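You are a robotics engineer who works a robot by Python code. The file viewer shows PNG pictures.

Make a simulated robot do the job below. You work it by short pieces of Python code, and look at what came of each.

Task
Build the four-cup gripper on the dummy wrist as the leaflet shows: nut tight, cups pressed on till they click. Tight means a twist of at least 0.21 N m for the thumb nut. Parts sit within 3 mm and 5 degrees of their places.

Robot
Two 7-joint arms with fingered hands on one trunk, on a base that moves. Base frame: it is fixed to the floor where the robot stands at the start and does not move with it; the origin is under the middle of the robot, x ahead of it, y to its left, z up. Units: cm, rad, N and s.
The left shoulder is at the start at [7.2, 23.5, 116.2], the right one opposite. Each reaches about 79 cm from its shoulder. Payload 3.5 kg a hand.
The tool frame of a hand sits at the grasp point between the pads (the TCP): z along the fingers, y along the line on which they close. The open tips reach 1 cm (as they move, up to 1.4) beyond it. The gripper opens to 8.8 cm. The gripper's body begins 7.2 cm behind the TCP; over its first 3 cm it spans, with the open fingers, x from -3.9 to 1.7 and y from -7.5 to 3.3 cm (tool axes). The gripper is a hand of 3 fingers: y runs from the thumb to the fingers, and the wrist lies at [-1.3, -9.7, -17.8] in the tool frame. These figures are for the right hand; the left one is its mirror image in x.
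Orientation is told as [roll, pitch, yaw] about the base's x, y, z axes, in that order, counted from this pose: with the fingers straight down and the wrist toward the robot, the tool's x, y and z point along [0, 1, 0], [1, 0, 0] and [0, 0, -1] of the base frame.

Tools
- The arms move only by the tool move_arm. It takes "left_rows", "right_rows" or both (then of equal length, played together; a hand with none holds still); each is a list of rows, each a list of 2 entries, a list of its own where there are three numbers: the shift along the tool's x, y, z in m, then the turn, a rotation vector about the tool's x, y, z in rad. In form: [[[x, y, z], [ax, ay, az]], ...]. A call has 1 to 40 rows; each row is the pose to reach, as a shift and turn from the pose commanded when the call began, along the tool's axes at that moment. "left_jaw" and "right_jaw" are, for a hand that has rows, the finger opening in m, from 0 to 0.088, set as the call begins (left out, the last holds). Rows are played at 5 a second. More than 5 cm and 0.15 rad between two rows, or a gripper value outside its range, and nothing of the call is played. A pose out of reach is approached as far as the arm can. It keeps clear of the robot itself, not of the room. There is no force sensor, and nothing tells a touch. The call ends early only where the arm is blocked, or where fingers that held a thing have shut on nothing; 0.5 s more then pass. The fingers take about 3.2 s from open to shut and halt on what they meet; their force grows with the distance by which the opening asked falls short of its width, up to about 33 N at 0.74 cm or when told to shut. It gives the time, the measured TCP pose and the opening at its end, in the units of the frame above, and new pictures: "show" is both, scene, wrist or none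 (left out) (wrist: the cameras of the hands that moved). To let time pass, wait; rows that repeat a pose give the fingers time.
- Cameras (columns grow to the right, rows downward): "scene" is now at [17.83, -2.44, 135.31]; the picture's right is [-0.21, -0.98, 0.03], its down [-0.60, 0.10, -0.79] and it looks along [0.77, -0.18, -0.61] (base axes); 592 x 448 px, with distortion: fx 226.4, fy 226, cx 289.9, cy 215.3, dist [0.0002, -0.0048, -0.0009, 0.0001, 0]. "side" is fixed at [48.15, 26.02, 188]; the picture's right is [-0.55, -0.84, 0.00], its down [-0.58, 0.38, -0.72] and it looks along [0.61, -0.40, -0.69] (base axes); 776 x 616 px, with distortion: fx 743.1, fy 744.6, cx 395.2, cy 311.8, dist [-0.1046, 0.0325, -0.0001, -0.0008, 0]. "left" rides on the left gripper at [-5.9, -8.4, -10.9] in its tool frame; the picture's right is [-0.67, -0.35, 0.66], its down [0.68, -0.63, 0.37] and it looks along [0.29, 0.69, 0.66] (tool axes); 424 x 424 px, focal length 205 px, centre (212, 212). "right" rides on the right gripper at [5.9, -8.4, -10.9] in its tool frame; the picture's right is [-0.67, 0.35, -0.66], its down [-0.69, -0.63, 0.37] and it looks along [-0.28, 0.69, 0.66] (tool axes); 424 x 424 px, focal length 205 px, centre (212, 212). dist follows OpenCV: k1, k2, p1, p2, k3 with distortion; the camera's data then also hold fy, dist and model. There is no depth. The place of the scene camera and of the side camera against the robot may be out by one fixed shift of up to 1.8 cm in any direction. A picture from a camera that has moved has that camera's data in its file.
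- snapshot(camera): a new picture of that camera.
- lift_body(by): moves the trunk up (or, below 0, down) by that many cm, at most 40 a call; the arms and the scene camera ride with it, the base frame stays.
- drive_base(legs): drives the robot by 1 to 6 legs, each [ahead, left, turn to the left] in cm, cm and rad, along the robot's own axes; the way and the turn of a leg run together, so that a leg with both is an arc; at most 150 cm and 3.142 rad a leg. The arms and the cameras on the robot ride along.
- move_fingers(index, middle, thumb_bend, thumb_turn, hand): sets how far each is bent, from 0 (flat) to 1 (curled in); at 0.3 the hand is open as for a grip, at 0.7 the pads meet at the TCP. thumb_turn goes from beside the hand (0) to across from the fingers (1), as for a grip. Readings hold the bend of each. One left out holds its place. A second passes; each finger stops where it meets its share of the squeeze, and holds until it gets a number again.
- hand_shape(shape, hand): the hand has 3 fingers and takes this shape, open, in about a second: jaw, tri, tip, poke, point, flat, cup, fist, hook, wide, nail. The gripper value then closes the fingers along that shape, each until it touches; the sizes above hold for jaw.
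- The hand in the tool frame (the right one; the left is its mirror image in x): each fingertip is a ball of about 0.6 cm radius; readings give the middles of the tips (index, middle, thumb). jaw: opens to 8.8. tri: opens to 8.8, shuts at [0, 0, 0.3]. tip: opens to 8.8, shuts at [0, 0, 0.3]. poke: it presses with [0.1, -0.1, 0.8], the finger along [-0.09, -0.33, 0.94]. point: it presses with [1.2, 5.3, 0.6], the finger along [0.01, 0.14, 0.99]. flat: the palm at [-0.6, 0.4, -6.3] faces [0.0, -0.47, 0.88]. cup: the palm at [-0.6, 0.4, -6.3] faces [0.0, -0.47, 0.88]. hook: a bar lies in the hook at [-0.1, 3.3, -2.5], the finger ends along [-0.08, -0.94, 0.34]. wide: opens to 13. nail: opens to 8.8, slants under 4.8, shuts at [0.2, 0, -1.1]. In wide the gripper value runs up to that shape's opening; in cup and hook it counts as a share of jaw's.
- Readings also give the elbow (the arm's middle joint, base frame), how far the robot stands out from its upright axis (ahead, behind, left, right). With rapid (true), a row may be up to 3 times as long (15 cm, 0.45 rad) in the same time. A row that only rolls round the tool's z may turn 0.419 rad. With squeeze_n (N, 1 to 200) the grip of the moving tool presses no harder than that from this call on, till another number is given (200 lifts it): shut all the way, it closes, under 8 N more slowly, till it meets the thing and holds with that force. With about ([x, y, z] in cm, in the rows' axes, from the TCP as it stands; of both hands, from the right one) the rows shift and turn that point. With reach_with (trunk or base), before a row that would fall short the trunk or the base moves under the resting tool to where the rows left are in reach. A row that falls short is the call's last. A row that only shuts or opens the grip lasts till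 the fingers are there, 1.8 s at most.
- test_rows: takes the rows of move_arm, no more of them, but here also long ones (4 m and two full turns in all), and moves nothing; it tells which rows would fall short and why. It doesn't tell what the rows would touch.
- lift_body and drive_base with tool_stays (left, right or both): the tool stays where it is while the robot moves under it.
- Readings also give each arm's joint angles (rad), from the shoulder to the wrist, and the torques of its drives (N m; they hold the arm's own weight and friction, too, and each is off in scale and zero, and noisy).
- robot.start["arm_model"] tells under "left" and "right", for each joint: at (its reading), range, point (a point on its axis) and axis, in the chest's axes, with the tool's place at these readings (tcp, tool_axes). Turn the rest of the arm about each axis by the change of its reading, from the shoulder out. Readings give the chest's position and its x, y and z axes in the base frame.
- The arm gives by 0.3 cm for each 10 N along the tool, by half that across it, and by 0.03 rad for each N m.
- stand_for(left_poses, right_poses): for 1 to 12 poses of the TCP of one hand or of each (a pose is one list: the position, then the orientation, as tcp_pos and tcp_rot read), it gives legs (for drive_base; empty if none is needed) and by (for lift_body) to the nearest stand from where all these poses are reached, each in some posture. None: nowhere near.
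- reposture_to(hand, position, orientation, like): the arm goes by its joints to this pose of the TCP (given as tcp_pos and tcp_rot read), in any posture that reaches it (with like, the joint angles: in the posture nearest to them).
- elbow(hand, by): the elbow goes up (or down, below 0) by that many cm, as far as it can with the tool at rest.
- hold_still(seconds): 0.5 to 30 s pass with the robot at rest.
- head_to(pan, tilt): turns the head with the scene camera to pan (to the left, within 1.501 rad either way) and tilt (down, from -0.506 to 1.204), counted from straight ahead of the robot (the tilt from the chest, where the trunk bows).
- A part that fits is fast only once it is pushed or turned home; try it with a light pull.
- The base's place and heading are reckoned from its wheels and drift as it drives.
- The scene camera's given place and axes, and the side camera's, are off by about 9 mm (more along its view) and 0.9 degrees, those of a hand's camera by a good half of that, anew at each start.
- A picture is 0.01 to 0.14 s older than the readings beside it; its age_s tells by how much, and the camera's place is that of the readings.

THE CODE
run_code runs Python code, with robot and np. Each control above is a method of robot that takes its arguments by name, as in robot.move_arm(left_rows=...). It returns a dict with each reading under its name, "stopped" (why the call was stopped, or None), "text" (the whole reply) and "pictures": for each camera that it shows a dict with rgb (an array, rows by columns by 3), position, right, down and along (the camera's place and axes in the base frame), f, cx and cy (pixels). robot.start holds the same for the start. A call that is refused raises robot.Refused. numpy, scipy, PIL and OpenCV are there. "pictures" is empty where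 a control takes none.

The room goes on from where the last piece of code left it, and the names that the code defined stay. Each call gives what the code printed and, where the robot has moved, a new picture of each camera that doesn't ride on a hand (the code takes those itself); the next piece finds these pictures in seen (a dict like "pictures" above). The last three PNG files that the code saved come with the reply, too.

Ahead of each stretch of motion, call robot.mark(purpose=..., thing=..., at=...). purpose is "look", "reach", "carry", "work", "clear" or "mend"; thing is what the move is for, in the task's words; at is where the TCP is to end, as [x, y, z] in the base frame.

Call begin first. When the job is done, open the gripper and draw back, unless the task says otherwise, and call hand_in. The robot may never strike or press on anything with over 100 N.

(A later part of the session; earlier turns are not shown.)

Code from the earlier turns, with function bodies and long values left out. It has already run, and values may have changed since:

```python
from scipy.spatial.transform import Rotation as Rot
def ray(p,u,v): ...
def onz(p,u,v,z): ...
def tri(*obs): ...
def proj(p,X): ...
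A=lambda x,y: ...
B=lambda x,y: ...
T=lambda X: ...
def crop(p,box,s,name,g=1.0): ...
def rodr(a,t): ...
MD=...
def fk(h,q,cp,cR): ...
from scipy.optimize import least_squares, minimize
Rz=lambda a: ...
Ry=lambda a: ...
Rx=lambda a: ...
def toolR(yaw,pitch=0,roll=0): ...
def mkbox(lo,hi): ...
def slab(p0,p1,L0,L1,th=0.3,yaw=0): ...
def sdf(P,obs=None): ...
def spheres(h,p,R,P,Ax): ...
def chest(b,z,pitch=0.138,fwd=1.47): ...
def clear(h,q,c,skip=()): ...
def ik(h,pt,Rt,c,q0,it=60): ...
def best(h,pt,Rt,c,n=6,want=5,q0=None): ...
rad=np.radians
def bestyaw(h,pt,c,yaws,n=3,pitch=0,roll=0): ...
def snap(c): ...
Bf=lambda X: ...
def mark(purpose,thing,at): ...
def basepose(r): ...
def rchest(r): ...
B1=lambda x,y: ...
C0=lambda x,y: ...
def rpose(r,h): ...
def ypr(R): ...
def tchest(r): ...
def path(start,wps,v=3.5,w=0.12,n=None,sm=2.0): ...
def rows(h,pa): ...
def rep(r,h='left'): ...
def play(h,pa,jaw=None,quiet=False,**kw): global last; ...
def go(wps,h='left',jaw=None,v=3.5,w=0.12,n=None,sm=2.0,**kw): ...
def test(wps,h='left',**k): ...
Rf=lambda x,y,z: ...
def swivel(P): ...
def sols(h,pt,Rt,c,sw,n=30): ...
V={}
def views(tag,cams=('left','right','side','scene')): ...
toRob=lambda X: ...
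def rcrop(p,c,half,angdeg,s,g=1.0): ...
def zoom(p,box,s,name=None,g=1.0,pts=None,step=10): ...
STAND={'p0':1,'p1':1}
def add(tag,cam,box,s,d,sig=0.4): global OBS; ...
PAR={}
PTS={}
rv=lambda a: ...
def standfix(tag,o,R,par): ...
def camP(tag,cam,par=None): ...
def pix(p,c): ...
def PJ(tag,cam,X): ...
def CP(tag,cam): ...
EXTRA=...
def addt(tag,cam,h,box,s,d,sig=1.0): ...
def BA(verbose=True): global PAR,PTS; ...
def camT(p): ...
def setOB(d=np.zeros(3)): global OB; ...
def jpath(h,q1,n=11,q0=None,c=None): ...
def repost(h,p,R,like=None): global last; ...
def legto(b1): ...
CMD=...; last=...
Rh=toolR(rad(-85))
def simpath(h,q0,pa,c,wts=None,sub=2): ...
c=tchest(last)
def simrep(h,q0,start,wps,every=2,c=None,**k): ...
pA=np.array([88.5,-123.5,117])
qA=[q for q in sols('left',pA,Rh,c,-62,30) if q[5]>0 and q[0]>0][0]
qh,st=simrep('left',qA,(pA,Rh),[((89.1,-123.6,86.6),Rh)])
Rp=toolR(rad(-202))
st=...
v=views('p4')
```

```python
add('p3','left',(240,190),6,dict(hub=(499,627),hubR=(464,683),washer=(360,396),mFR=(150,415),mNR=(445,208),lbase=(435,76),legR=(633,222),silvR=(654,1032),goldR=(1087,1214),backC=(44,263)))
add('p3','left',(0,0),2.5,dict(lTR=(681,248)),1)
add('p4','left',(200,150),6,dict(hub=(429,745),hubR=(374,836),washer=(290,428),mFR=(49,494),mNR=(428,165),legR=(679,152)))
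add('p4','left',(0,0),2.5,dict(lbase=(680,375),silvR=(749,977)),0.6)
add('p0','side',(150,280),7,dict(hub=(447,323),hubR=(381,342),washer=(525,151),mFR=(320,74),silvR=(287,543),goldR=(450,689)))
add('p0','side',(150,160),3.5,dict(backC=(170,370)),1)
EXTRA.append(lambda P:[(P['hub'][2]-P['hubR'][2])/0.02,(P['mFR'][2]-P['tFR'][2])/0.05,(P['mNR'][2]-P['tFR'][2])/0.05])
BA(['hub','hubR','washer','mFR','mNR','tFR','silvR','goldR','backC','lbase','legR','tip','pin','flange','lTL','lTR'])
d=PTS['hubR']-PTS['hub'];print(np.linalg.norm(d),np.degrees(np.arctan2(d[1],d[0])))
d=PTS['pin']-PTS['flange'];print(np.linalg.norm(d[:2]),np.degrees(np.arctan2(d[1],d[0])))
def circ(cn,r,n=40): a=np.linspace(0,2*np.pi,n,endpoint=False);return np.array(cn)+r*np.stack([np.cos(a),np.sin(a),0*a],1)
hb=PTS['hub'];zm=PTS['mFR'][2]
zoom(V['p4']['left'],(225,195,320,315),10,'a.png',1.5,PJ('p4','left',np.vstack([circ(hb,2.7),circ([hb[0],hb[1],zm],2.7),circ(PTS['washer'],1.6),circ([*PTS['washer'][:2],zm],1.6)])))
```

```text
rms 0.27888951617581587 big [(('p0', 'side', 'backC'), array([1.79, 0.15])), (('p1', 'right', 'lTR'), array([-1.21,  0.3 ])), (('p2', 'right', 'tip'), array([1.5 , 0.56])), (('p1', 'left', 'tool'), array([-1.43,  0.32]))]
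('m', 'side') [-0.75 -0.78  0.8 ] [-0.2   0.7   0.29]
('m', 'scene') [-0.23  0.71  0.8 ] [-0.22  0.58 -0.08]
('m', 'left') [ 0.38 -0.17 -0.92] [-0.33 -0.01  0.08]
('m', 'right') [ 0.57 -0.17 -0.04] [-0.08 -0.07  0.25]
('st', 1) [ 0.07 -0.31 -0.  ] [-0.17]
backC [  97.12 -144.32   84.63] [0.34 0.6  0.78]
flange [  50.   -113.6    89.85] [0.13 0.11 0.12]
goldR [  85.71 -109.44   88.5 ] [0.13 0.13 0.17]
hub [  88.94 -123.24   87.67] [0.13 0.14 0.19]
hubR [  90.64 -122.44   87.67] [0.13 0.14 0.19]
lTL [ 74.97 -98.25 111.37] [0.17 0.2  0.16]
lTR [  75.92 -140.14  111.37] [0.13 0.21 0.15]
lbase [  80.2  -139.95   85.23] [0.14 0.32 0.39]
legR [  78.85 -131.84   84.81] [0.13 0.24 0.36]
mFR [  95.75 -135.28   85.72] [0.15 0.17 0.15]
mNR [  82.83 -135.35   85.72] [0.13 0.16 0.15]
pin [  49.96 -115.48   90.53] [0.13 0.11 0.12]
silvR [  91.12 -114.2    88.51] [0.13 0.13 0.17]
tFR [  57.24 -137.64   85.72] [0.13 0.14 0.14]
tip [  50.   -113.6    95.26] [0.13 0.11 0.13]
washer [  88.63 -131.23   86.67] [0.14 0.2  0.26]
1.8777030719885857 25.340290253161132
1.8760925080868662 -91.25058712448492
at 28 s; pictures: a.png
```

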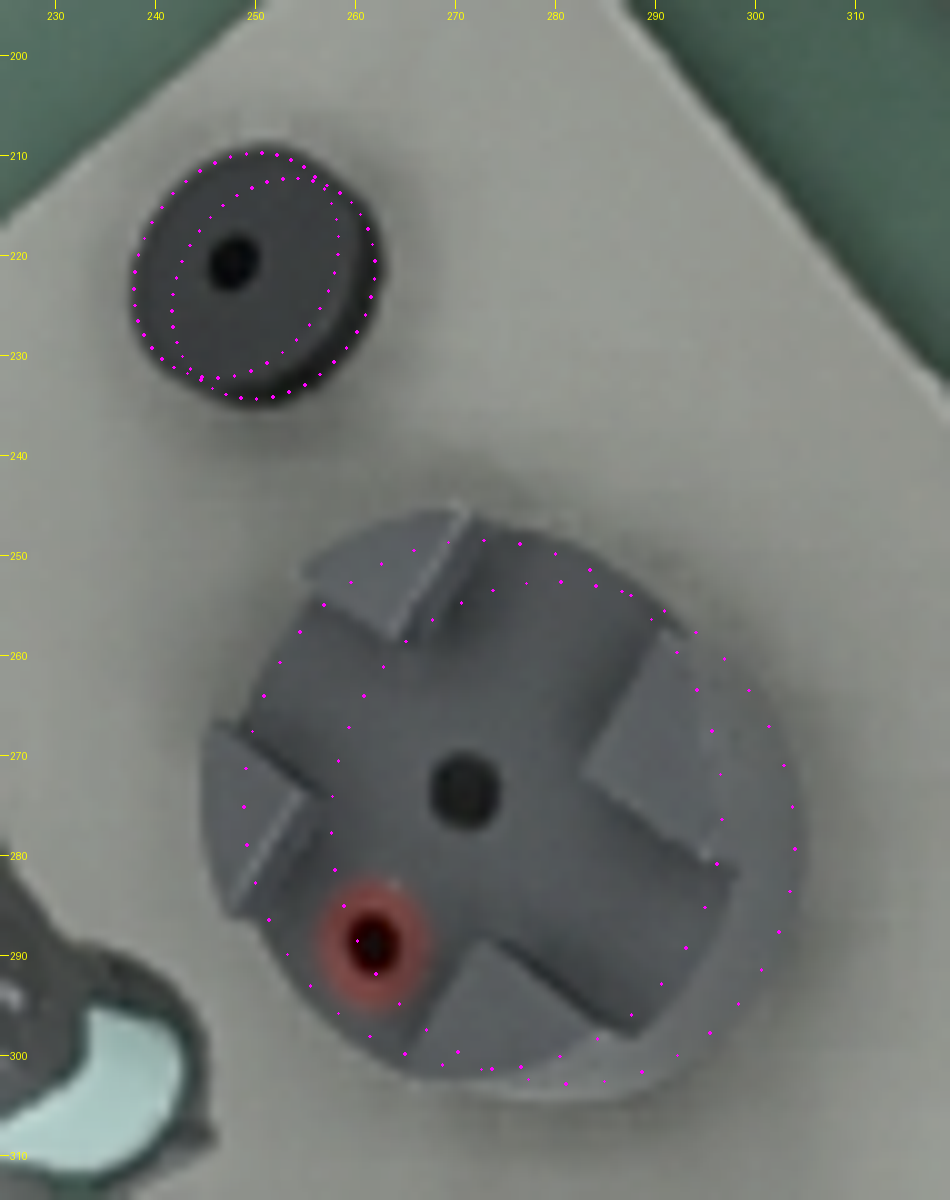

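```python
pg=np.array([hb[0],hb[1],87.55])-0.1*Rh[:,0]
go([(pg,Rh)],v=2.5)
def grip(w,n=None,k=1,h='left'):
    kw={} if n is None else dict(squeeze_n=n)
    r=play(h,[CMD[h]]*k,jaw=w,**kw);print('tips',r[h+'_fingertips']);return r
v=views('p5');STAND['p5']=2;zoom(v['left'],(140,170,300,330),6,'a.png',1.4,PJ('p5','left',[PTS['hub'],PTS['hubR'],PTS['washer']]))
if not last['stopped']:
    grip(0,20,2)
    v=views('p6');STAND['p6']=2;zoom(v['left'],(140,170,300,330),6,'b.png',1.4,PJ('p6','left',[PTS['hub'],PTS['hubR'],PTS['washer']]))
```

```text
left t 29.8 stop None pos [  88.87 -123.08   87.48] ypr [-85.08  -0.17  -0.06] err [ 0.03  0.17 -0.07] open 7.44 bend [0.35, 0.36, 0.37, 0.98]
   q [ 0.56  1.56 -1.5   1.12  0.05  0.53  1.31] elbow [  72.74 -100.87  125.79] chestz 127.28 clear (4.1, 'back', 18) tq [5.68, 13.59, 2.85, -1.48, 0.11, 0.07, 0.12]
left t 31.5 stop None pos [  88.81 -123.07   87.5 ] ypr [-85.08  -0.17  -0.06] err [-0.03  0.18 -0.05] open 4.94 bend [0.46, 0.46, 0.49, 1.0]
   q [ 0.56  1.56 -1.5   1.12  0.06  0.53  1.31] elbow [  72.74 -100.87  125.79] chestz 127.28 clear (4.2, 'back', 18) tq [5.4, 12.76, 2.79, -1.93, 0.16, 0.14, 0.13]
tips [[-0.4, 3.17, 0.29], [0.87, 3.26, 0.27], [0.0, -3.08, 0.37]]
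at 32 s; pictures: scene, side, a.png, b.png
```

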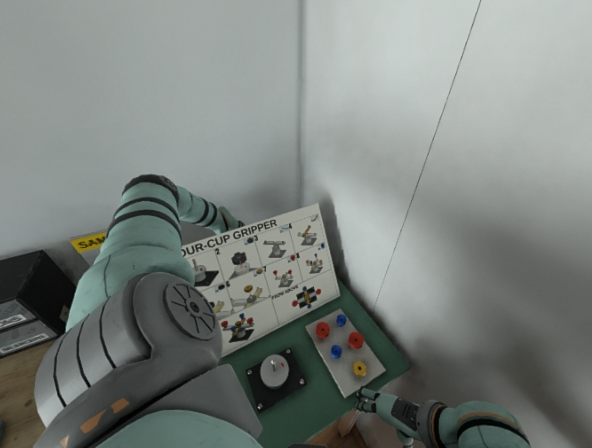

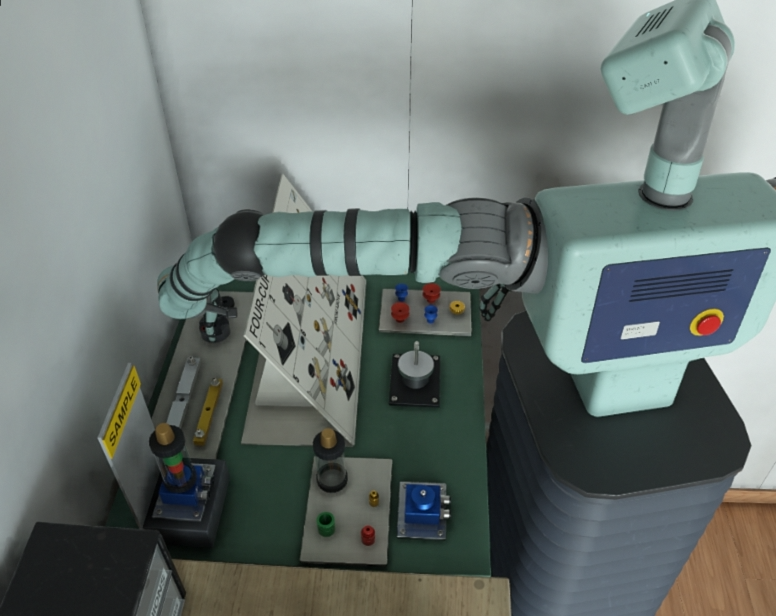

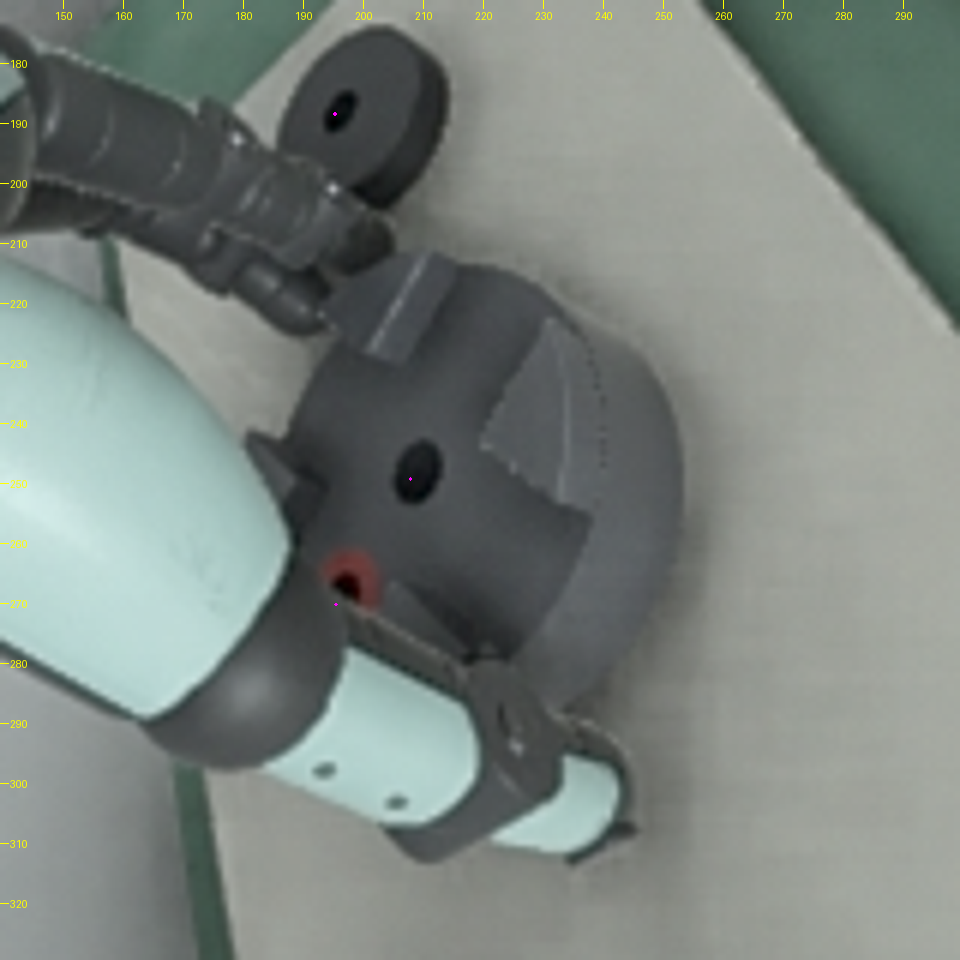

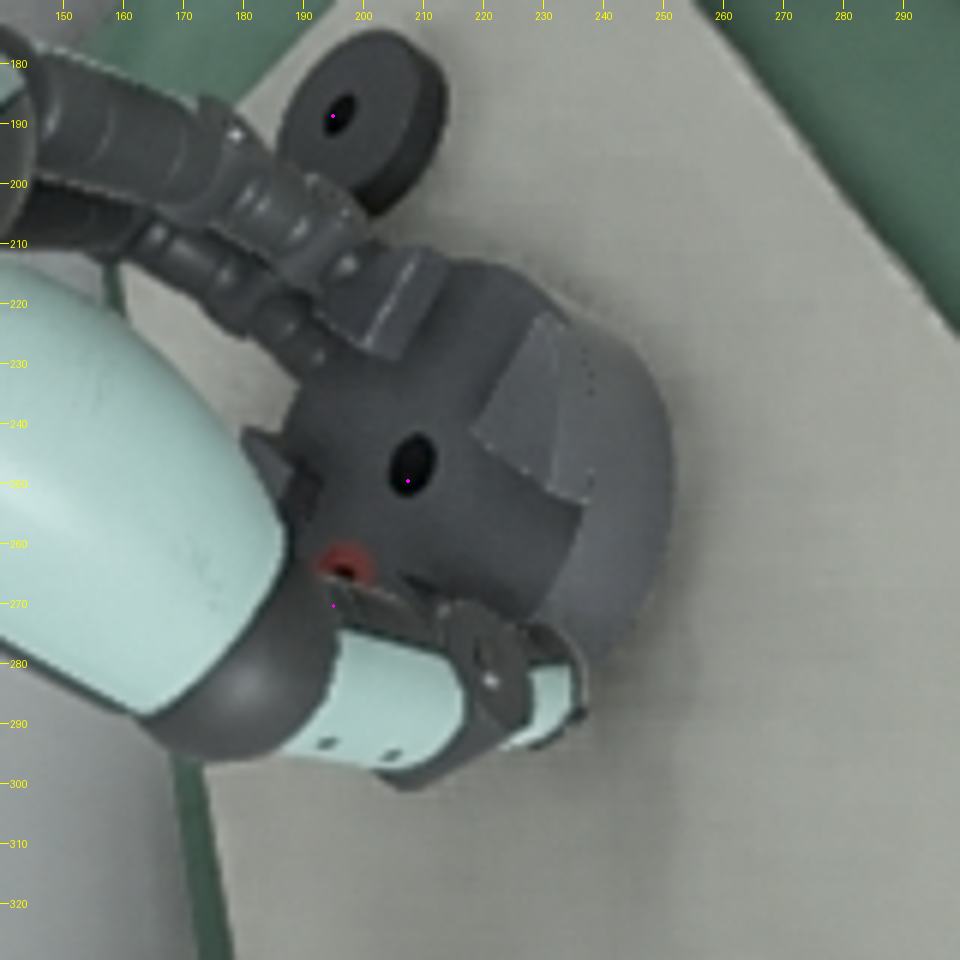

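```python
add('p4','left',(225,195),10,dict(hAi=(392,636),hA1=(302,573),hA2=(463,510),hBi=(581,768),hB1=(662,630),hB2=(706,857),hB3=(738,873),hCi=(305,793),hC1=(213,718)),0.6)
add('p5','left',(140,170),6,dict(hAi=(366,350),hA1=(322,314),hA2=(430,254),hBi=(482,444),hB1=(549,316),hB2=(560,503),hB3=(593,517),hCi=(299,474),hC1=(247,431)),0.6)
add('p5','left',(140,170),6,dict(hub=(419,471),washer=(340,111)),0.3)
add('p5','left',(140,170),6,dict(hubR=(343,593)),0.8)
HN=['hub','hubR','hAi','hA1','hA2','hBi','hB1','hB2','hB3','hCi','hC1']
EXTRA.append(lambda P:[(P[a][2]-P['hAi'][2])/0.02 for a in ['hA1','hA2','hBi','hB1','hB2','hCi','hC1']]+[(P['hB3'][2]-P['hub'][2])/0.02])
BA(HN+['washer','mFR','tip','flange'])
hb=PTS['hub'].copy();zm=PTS['mFR'][2]
zoom(V['p5']['left'],(170,200,265,300),10,'a.png',1.7,PJ('p5','left',np.vstack([circ(hb,2.8),circ([hb[0],hb[1],zm],2.8)]+[PTS[n] for n in HN])))
zoom(V['p6']['left'],(170,200,265,300),10,'b.png',1.7)
```

```text
rms 0.2755780057521581 big [(('p0', 'side', 'backC'), array([1.77, 0.14])), (('p1', 'right', 'lTR'), array([-1.21,  0.3 ])), (('p2', 'right', 'tip'), array([1.49, 0.55])), (('p1', 'left', 'tool'), array([-1.47,  0.13]))]
('m', 'side') [-0.8  -0.73  0.8 ] [-0.18  0.73  0.27]
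('m', 'scene') [-0.25  0.7   0.77] [-0.23  0.6  -0.1 ]
('m', 'left') [ 0.38 -0.15 -0.94] [-0.28 -0.01  0.05]
('m', 'right') [ 0.57 -0.17 -0.08] [-0.1  -0.09  0.25]
('st', 1) [ 0.06 -0.31 -0.  ] [-0.17]
flange [  49.97 -113.61   89.85] [0.12 0.11 0.12]
hA1 [  89.19 -126.1    88.19] [0.13 0.16 0.18]
hA2 [  87.22 -125.56   88.19] [0.12 0.16 0.18]
hAi [  88.64 -124.92   88.19] [0.13 0.15 0.18]
hB1 [  86.07 -123.36   88.19] [0.11 0.14 0.18]
hB2 [  86.92 -121.29   88.19] [0.12 0.13 0.18]
hB3 [  86.89 -121.23   87.6 ] [0.11 0.13 0.17]
hBi [  87.54 -122.58   88.19] [0.12 0.14 0.18]
hC1 [  91.   -125.31   88.19] [0.14 0.16 0.18]
hCi [  90.32 -124.03   88.19] [0.14 0.15 0.18]
hub [  88.9  -123.29   87.6 ] [0.12 0.13 0.16]
hubR [  90.62 -122.49   87.6 ] [0.12 0.13 0.16]
mFR [  95.71 -135.31   85.72] [0.14 0.16 0.14]
tip [  49.97 -113.61   95.27] [0.12 0.11 0.13]
washer [  88.61 -131.3    86.6 ] [0.12 0.17 0.18]
at 32 s; pictures: a.png, b.png
```

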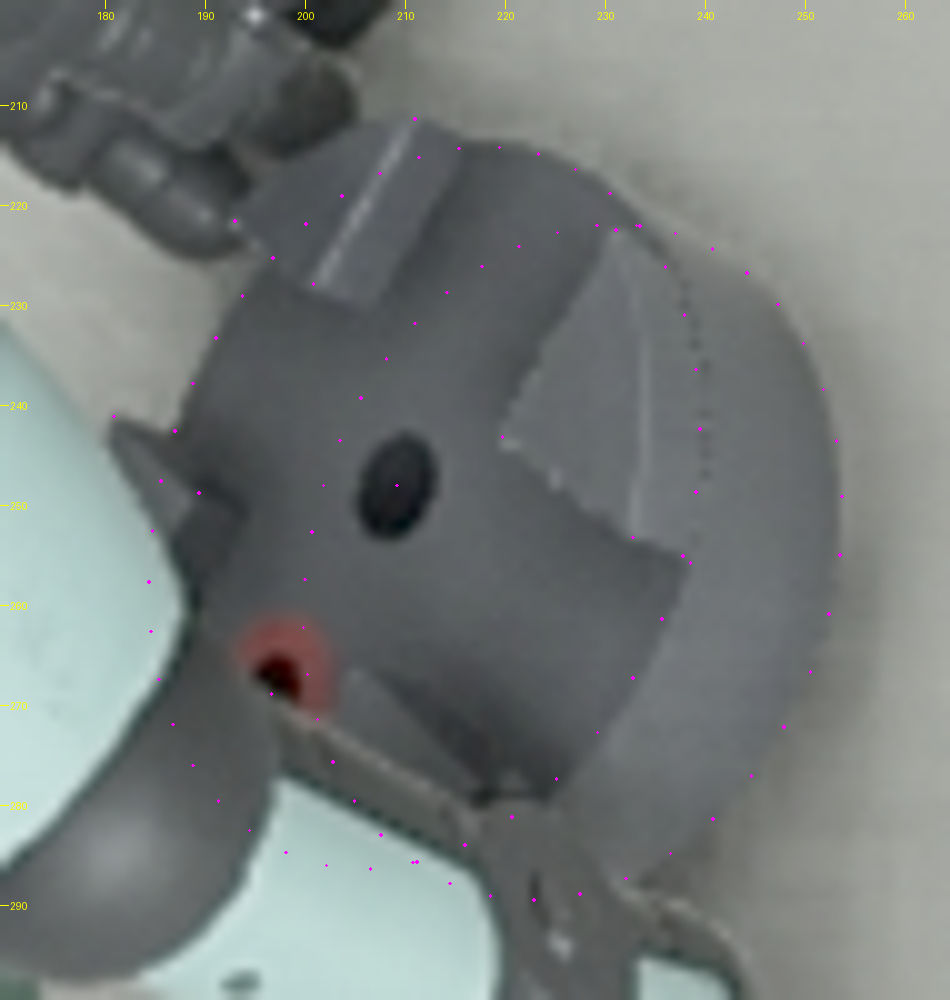

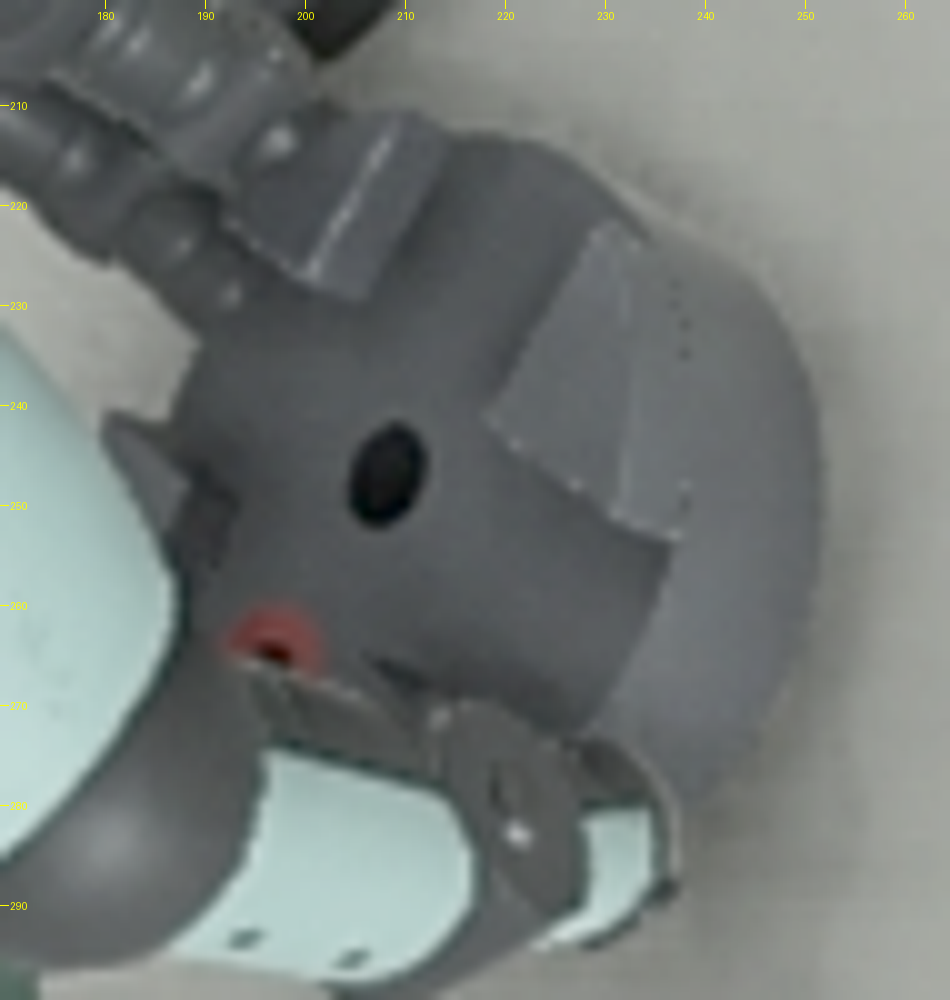

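```python
def toolcam(h='left',tag=None):
    """calibrated hand camera in the tool frame"""
    os_=[];Rs=[]
    for t in V:
        if h in V[t] and 'r' in V[t]:
            o,R=camT(V[t][h]);p,Rt=rpose(V[t]['r'],h);os_.append(Rt.T@(o-p));Rs.append(Rt.T@R)
    o=np.median(os_,0);R=Rot.from_matrix(np.array(Rs)).mean().as_matrix();a=PAR[('m',h)];o=o+R@a[:3];R=R@rv(a[3:])
    return dict(position=o,right=R[:,0],down=R[:,1],along=R[:,2],f=205.4,cx=212.,cy=212.)
TC=toolcam();print(TC)
hub_t=onz(TC,170+38.8-.5,200+47.4-.5,-0.1);print(hub_t, onz(TC,140+419/6-.5,170+471/6-.5,-0.1), Rh.T@(hb-rpose(V['p5']['r'],'left')[0]))
Rp=toolR(rad(-85-115.9));tip=PTS['tip'].copy()
ppre=np.array([tip[0],tip[1],tip[2]+1.3+1.88])-Rp@hub_t;print(ppre)
wps=[((88.8,-123.3,100),Rh),((87,-123,118),toolR(rad(-98))),((68,-118.5,118),toolR(rad(-150))),(ppre+[3,-0.5,7],toolR(rad(-194))),(ppre,Rp)]
simrep('left',last['left_joint angles'],CMD['left'],wps,0);test(wps)
```

```text
{'position': array([ -6.62,  -9.09, -11.4 ]), 'right': array([-0.67, -0.35,  0.66]), 'down': array([ 0.68, -0.63,  0.36]), 'along': array([0.29, 0.69, 0.66]), 'f': 205.4, 'cx': 212.0, 'cy': 212.0}
[-0.02  0.26 -0.1 ] [-0.06  0.11 -0.1 ] [ 0.01  0.22 -0.12]
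[  50.21 -113.72   98.35]
min clear (3.8, 'back', 18) limit margins [1.75 0.3  0.94 0.09 1.47 1.42 1.19] max step [0.08 0.1  0.07 0.08 0.14 0.12 0.12] end [ 0.9   1.77 -1.5   2.41 -1.39  1.03  1.17]
every row is in reach
left fingertips at the last pose, as now bent (base frame): [[118.4, -28.3, 98.0], [119.1, -29.5, 98.0], [123.9, -25.3, 98.0]]
at 32 s; pictures: scene, side
```

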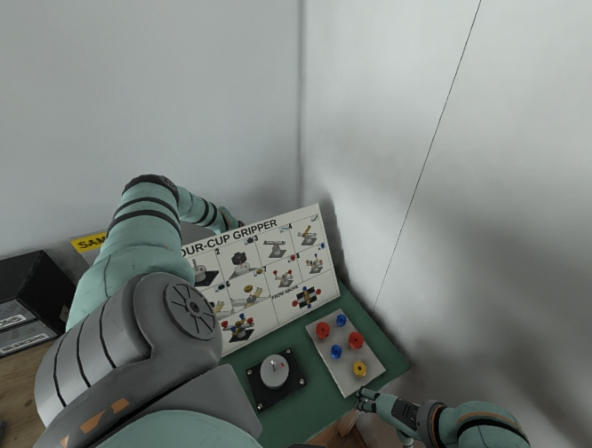

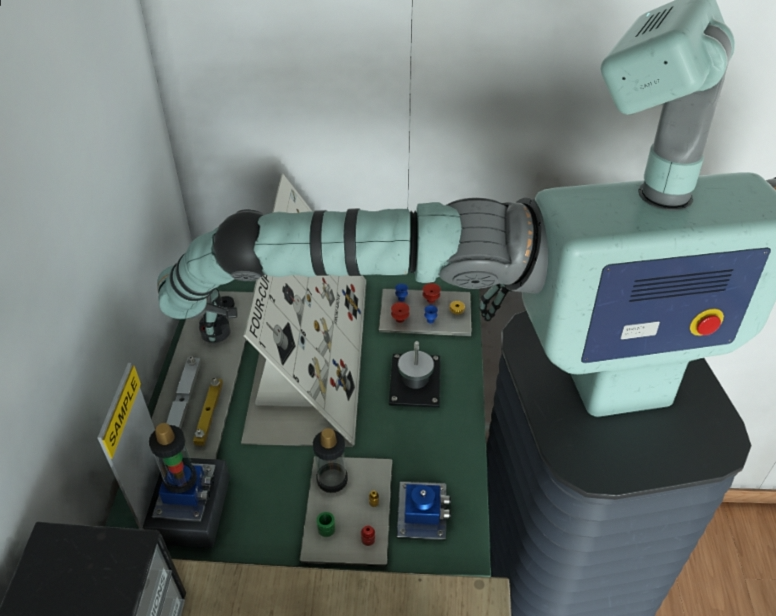

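```python
mark('carry','hub',ppre-[0,0,6.7])
go(wps)
v=views('p7');STAND['p7']=2
def hubover(tag):
    p,R=rpose(V[tag]['r'],'left');cn=p+R@hub_t
    return np.vstack([circ(cn,2.83),circ(cn-[0,0,1.88],2.83),[cn]]+[PTS[n] for n in ['tip','flange','pin','sFL','sFR','sNL','sNR']])
X=hubover('p7')
zoom(v['left'],(150,150,400,370),5,'a.png',1.4,PJ('p7','left',X))
zoom(v['right'],(190,0,320,130),9,'b.png',1.4,PJ('p7','right',X))
zoom(v['side'],(375,300,455,410),11,'c.png',1.4,PJ('p7','side',X))
```

```text
left t 37.3 stop None pos [  50.09 -113.57   98.38] ypr [159.24  -0.34  -0.17] err [-0.12  0.15  0.03] open 4.56 bend [0.46, 0.49, 0.53, 1.0]
   q [ 0.79  1.78 -1.38  2.42 -1.39  1.04  1.17] elbow [ 72.48 -99.23 133.15] chestz 127.31 clear (9.5, 'leaf', 0) tq [4.87, 7.59, 3.54, 1.97, 0.41, 0.16, 0.05]
at 37 s; pictures: scene, side, a.png, b.png, c.png
```

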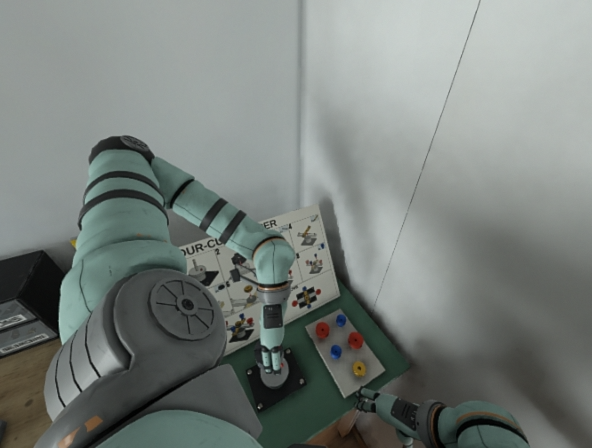

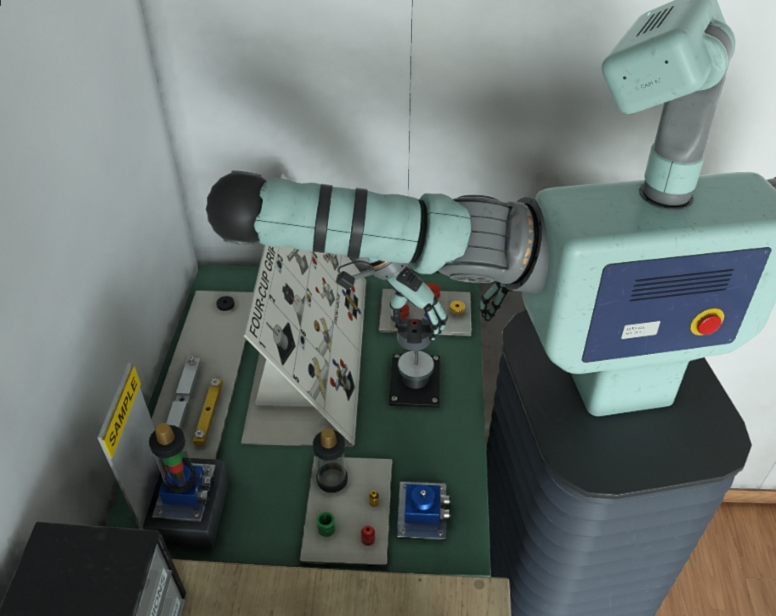

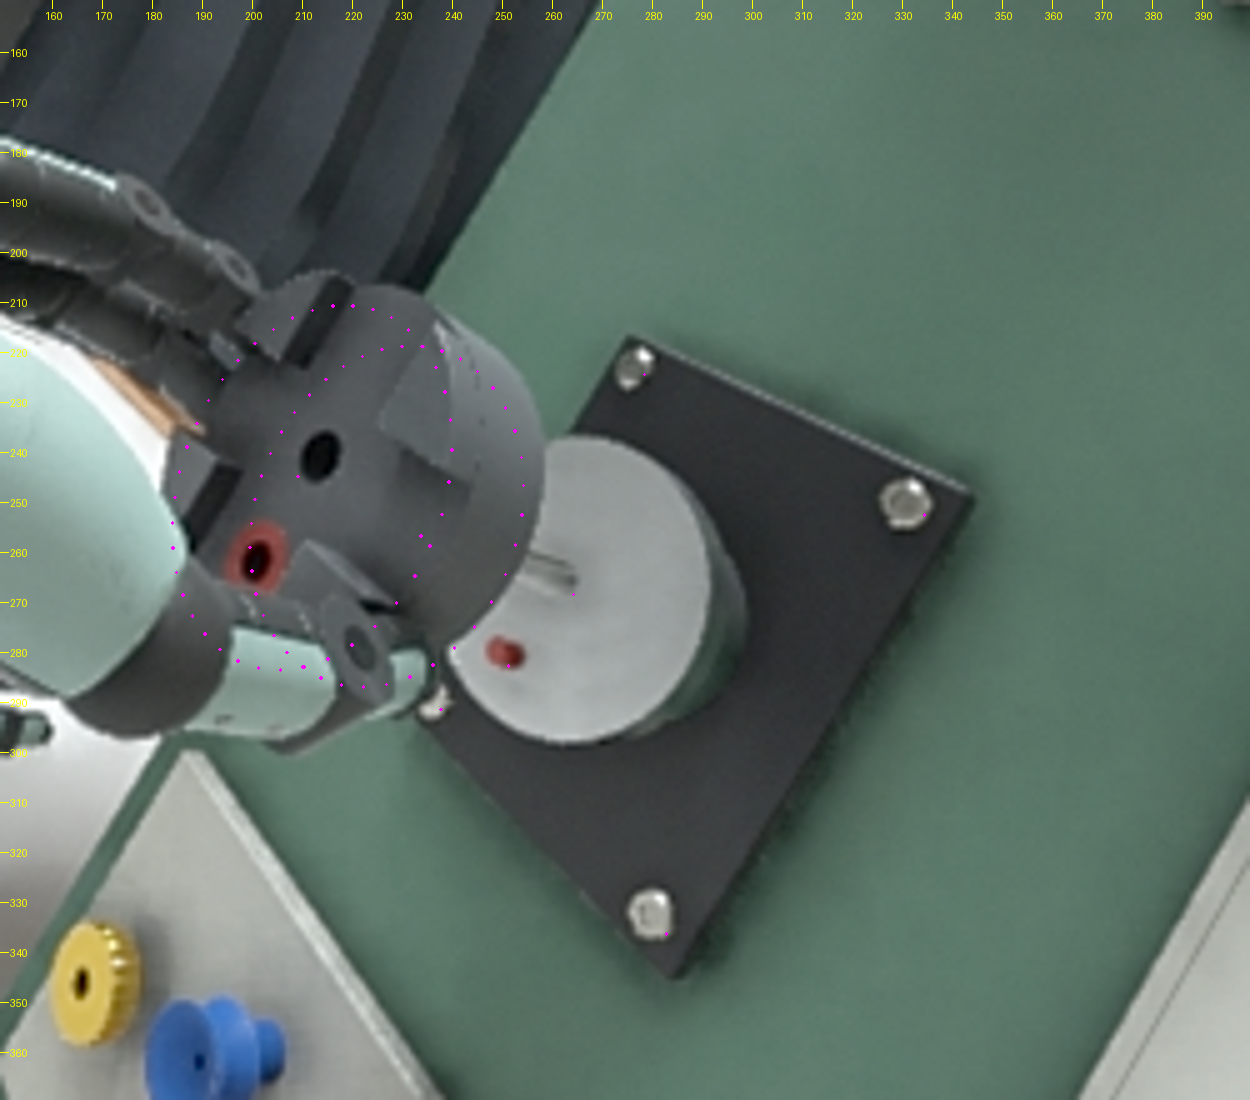

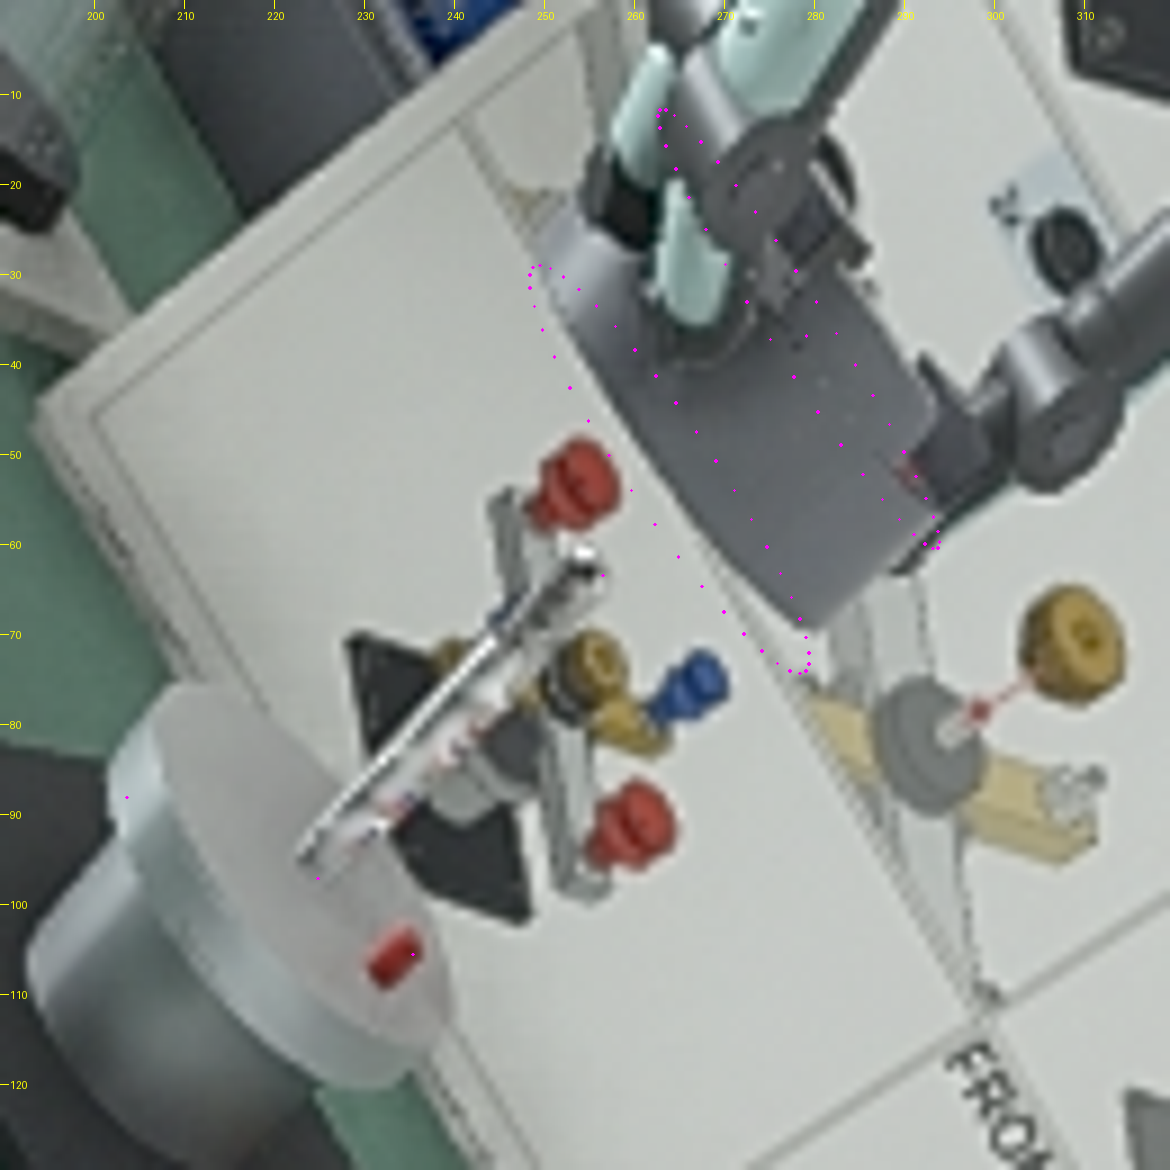

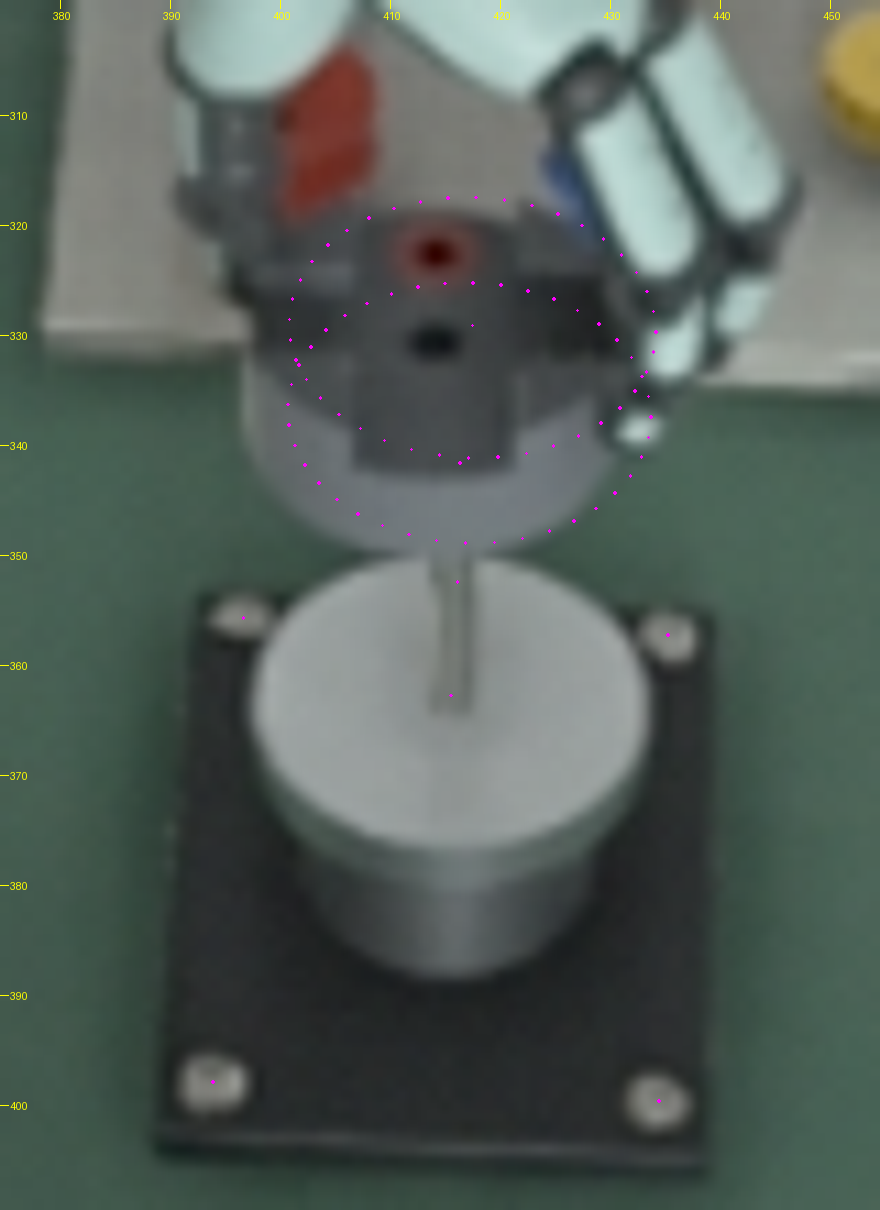

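```python
print(last['left_fingertips'])
a=snap('left');print(np.abs(a['rgb'].astype(float)-V['p7']['left']['rgb'])[200:290,180:260].max())
add('p7','left',(150,150),5,dict(sNL=(635,367),sFL=(906,503),sFR=(651,914),pin=(496,650),flange=(567,579),nut=(82,983),blueA=(199,1061),tNL=(181,750),hub7=(320,457),hubR7=(256,560)))
add('p7','side',(375,300),11,dict(hub7=(434,343),hubR7=(435,253),sFL=(213,1081),sNL=(659,1101),sNR=(668,636),sFR=(241,617)),0.3)
add('p7','right',(190,0),9,dict(pin=(409,941),flange=(312,872),lBL=(42,406)))
add('p7','right',(190,0),9,dict(tip=(589,560)),0.8)
EXTRA.append(lambda P:[(np.linalg.norm(P['hub7']-P['hubR7'])-np.linalg.norm(P['hub']-P['hubR']))/0.02])
BA(['hub7','hubR7','tip','flange','pin','mFR','hub'])
zoom(V['p7']['right'],(150,30,310,180),8,'b.png',1.3,PJ('p7','right',[PTS[n] for n in ['sNL','sNR','sFR','picL','pic','tip']]))
zoom(V['p7']['left'],(170,195,270,300),10,'a.png',1.7)
```

```text
[[-0.55, 3.32, 0.34], [0.95, 3.01, 0.31], [0.0, -3.08, 0.37]]
7.0
rms 0.2948955298061272 big [(('p0', 'side', 'backC'), array([1.66, 0.14])), (('p1', 'right', 'lTR'), array([-1.22,  0.36])), (('p2', 'right', 'tip'), array([1.3 , 0.53])), (('p1', 'left', 'tool'), array([-2.46, -1.41]))]
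('m', 'side') [-0.8  -0.65  0.47] [-0.15  0.8   0.24]
('m', 'scene') [-0.38  0.66  0.51] [-0.24  0.63 -0.16]
('m', 'left') [ 0.41 -0.16 -1.2 ] [-0.26 -0.02 -0.04]
('m', 'right') [ 0.57 -0.16 -0.28] [-0.04 -0.14  0.2 ]
('st', 1) [-0.02 -0.33 -0.  ] [-0.22]
flange [  49.84 -113.45   89.93] [0.07 0.07 0.09]
hub [  88.76 -123.12   87.75] [0.09 0.1  0.15]
hub7 [  50.28 -112.97   98.59] [0.09 0.07 0.1 ]
hubR7 [  50.3  -114.84   98.68] [0.08 0.07 0.1 ]
mFR [  95.56 -135.12   85.88] [0.12 0.13 0.12]
pin [  49.76 -115.35   90.68] [0.07 0.07 0.09]
tip [  49.84 -113.45   95.37] [0.07 0.07 0.1 ]
at 37 s; pictures: b.png, a.png
```

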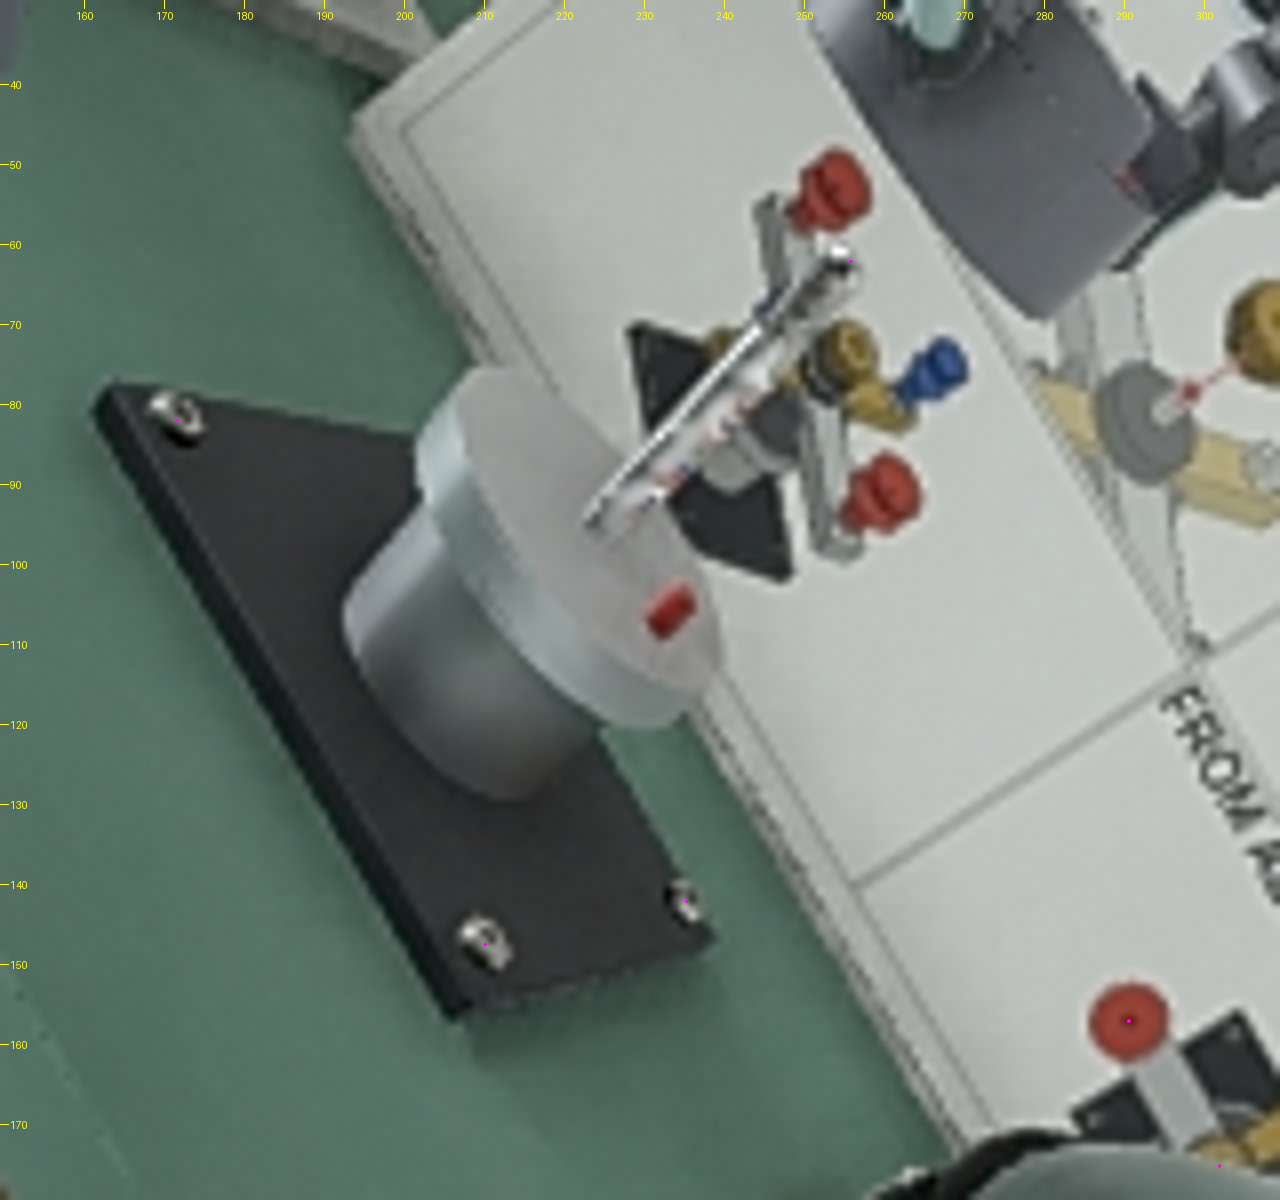

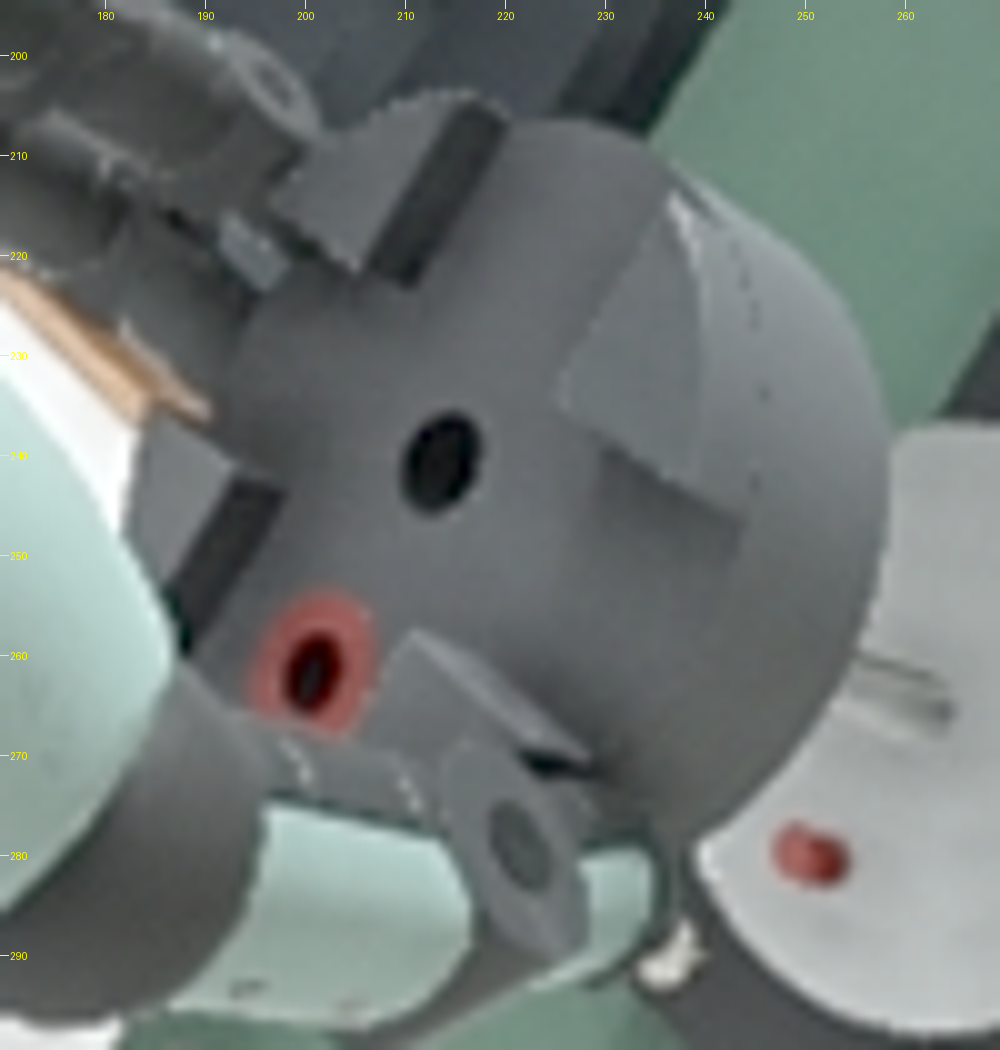

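```python
add('p7','right',(150,30),8,dict(sNL=(177,417),sNR=(485,942),sFR=(686,898),picL=(1130,1020)))
BA(['tip','flange','pin'])
def Z_(box,s,L): return np.array([[box[0]+x/s-.5,box[1]+y/s-.5] for x,y in L])
def polyd(pts,poly):
    a=poly;b=np.roll(poly,-1,0);ab=b-a
    t=np.clip(((pts[:,None]-a)*ab).sum(2)/(ab*ab).sum(1),0,1);d=pts[:,None]-(a+t[...,None]*ab);n=np.linalg.norm(d,axis=2);i=n.argmin(1);k=np.arange(len(pts))
    return n[k,i]*np.sign(ab[i,0]*d[k,i,1]-ab[i,1]*d[k,i,0])
def fitpose(p0,R0_,feats,circs=(),lines=(),tiltsig=0.1,yawsig=0.3):
    """feats: (tag,cam,model pts,uv,sig); circs: (tag,cam,centre,r,uv,sig); lines: (tag,cam,a,b,uv,sig)"""
    def f(x):
        p=p0+x[:3];R=rv(x[3:])@R0_;res=[x[3:5]/tiltsig,x[5:]/yawsig,x[:3]/3]
        for t,c,M,uv,sg in feats: res.append(((PJ(t,c,np.array(M)@R.T+p)-uv)/sg).ravel())
        for t,c,cn,r_,uv,sg in circs: res.append(polyd(uv,PJ(t,c,circ(cn,r_,90)@R.T+p))/sg)
        for t,c,a,b,uv,sg in lines:
            A_,B_=PJ(t,c,np.array([a,b])@R.T+p);d=(B_-A_)/np.linalg.norm(B_-A_);res.append(((uv-A_)@[-d[1],d[0]])/sg)
        return np.concatenate(res)
    o=least_squares(f,np.zeros(6),diff_step=None);sdv=np.sqrt(np.diag(np.linalg.inv(o.jac.T@o.jac)))
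    R=rv(o.x[3:])@R0_;print('fit',p0+o.x[:3],'xyz deg',np.degrees(Rot.from_matrix(R).as_euler('xyz')),'axis',R[:,2]*100,'sd',sdv[:3],np.degrees(sdv[3:]),'rms',np.sqrt(np.mean(o.fun[6:]**2)).round(2),'max',np.abs(o.fun[6:]).max().round(1))
    return p0+o.x[:3],R
HM=np.array([Rz(rad(-25.3))@(PTS[n]-PTS['hub']) for n in HN]);print(HM)
uvL=Z_((170,195),10,[(441,463),(313,672),(360,268),(272,203),(463,95),(557,400),(668,193),(692,484),(746,520),(235,475),(158,402)])
ph,Rhub=fitpose(PTS['hub7'],Rz(rad(-90)),[('p7','left',HM,uvL,0.5),('p7','side',HM[:2],Z_((375,300),11,[(434,343),(435,253)]),0.25)],
 [('p7','right',[0,0,-1.88],2.83,Z_((190,0),9,[(533,262),(560,335),(620,432),(700,535),(760,600),(812,629)]),0.5),('p7','left',[0,0,-1.88],2.83,Z_((170,195),10,[(820,270),(878,385),(890,480),(872,620),(800,755),(720,825)]),0.5)])
print('bottom',ph+Rhub@[0,0,-1.88],'tip',PTS['tip'])
d=PTS['sNR']+PTS['sFR']-PTS['sNL']-PTS['sFL'];print(np.degrees(np.arctan2(d[1],d[0])),(PTS['sNR']+PTS['sFR']+PTS['sNL']+PTS['sFL'])/4)
```

```text
rms 0.29314069917746527 big [(('p0', 'side', 'backC'), array([1.66, 0.14])), (('p1', 'right', 'lTR'), array([-1.22,  0.37])), (('p2', 'right', 'tip'), array([1.29, 0.6 ])), (('p1', 'left', 'tool'), array([-2.47, -1.43]))]
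('m', 'side') [-0.81 -0.65  0.48] [-0.15  0.8   0.24]
('m', 'scene') [-0.37  0.67  0.5 ] [-0.24  0.62 -0.15]
('m', 'left') [ 0.41 -0.16 -1.21] [-0.26 -0.02 -0.03]
('m', 'right') [ 0.56 -0.16 -0.28] [-0.04 -0.12  0.19]
('st', 1) [-0.02 -0.33 -0.  ] [-0.23]
flange [  49.84 -113.45   89.92] [0.07 0.07 0.09]
pin [  49.76 -115.35   90.67] [0.07 0.07 0.09]
tip [  49.84 -113.45   95.37] [0.07 0.07 0.1 ]
[[ 0.    0.    0.  ]
 [ 1.87 -0.01  0.  ]
 [-0.94 -1.36  0.6 ]
 [-0.94 -2.66  0.59]
 [-2.49 -1.33  0.59]
 [-0.93  1.22  0.59]
 [-2.59  1.14  0.6 ]
 [-0.94  2.66  0.6 ]
 [-0.94  2.72  0.  ]
 [ 0.96 -1.27  0.6 ]
 [ 1.03 -2.72  0.6 ]]
fit [  50.29 -112.96   98.64] xyz deg [  0.1   -1.69 -89.21] axis [-0.21  2.94 99.96] sd [0.02 0.01 0.02] [0.45 0.44 0.32] rms 0.83 max 2.4
bottom [  50.3  -113.01   96.76] tip [  49.84 -113.45   95.37]
-90.51646167668575 [  49.8  -113.44   86.16]
at 37 s; pictures: none, as the robot has not moved
```

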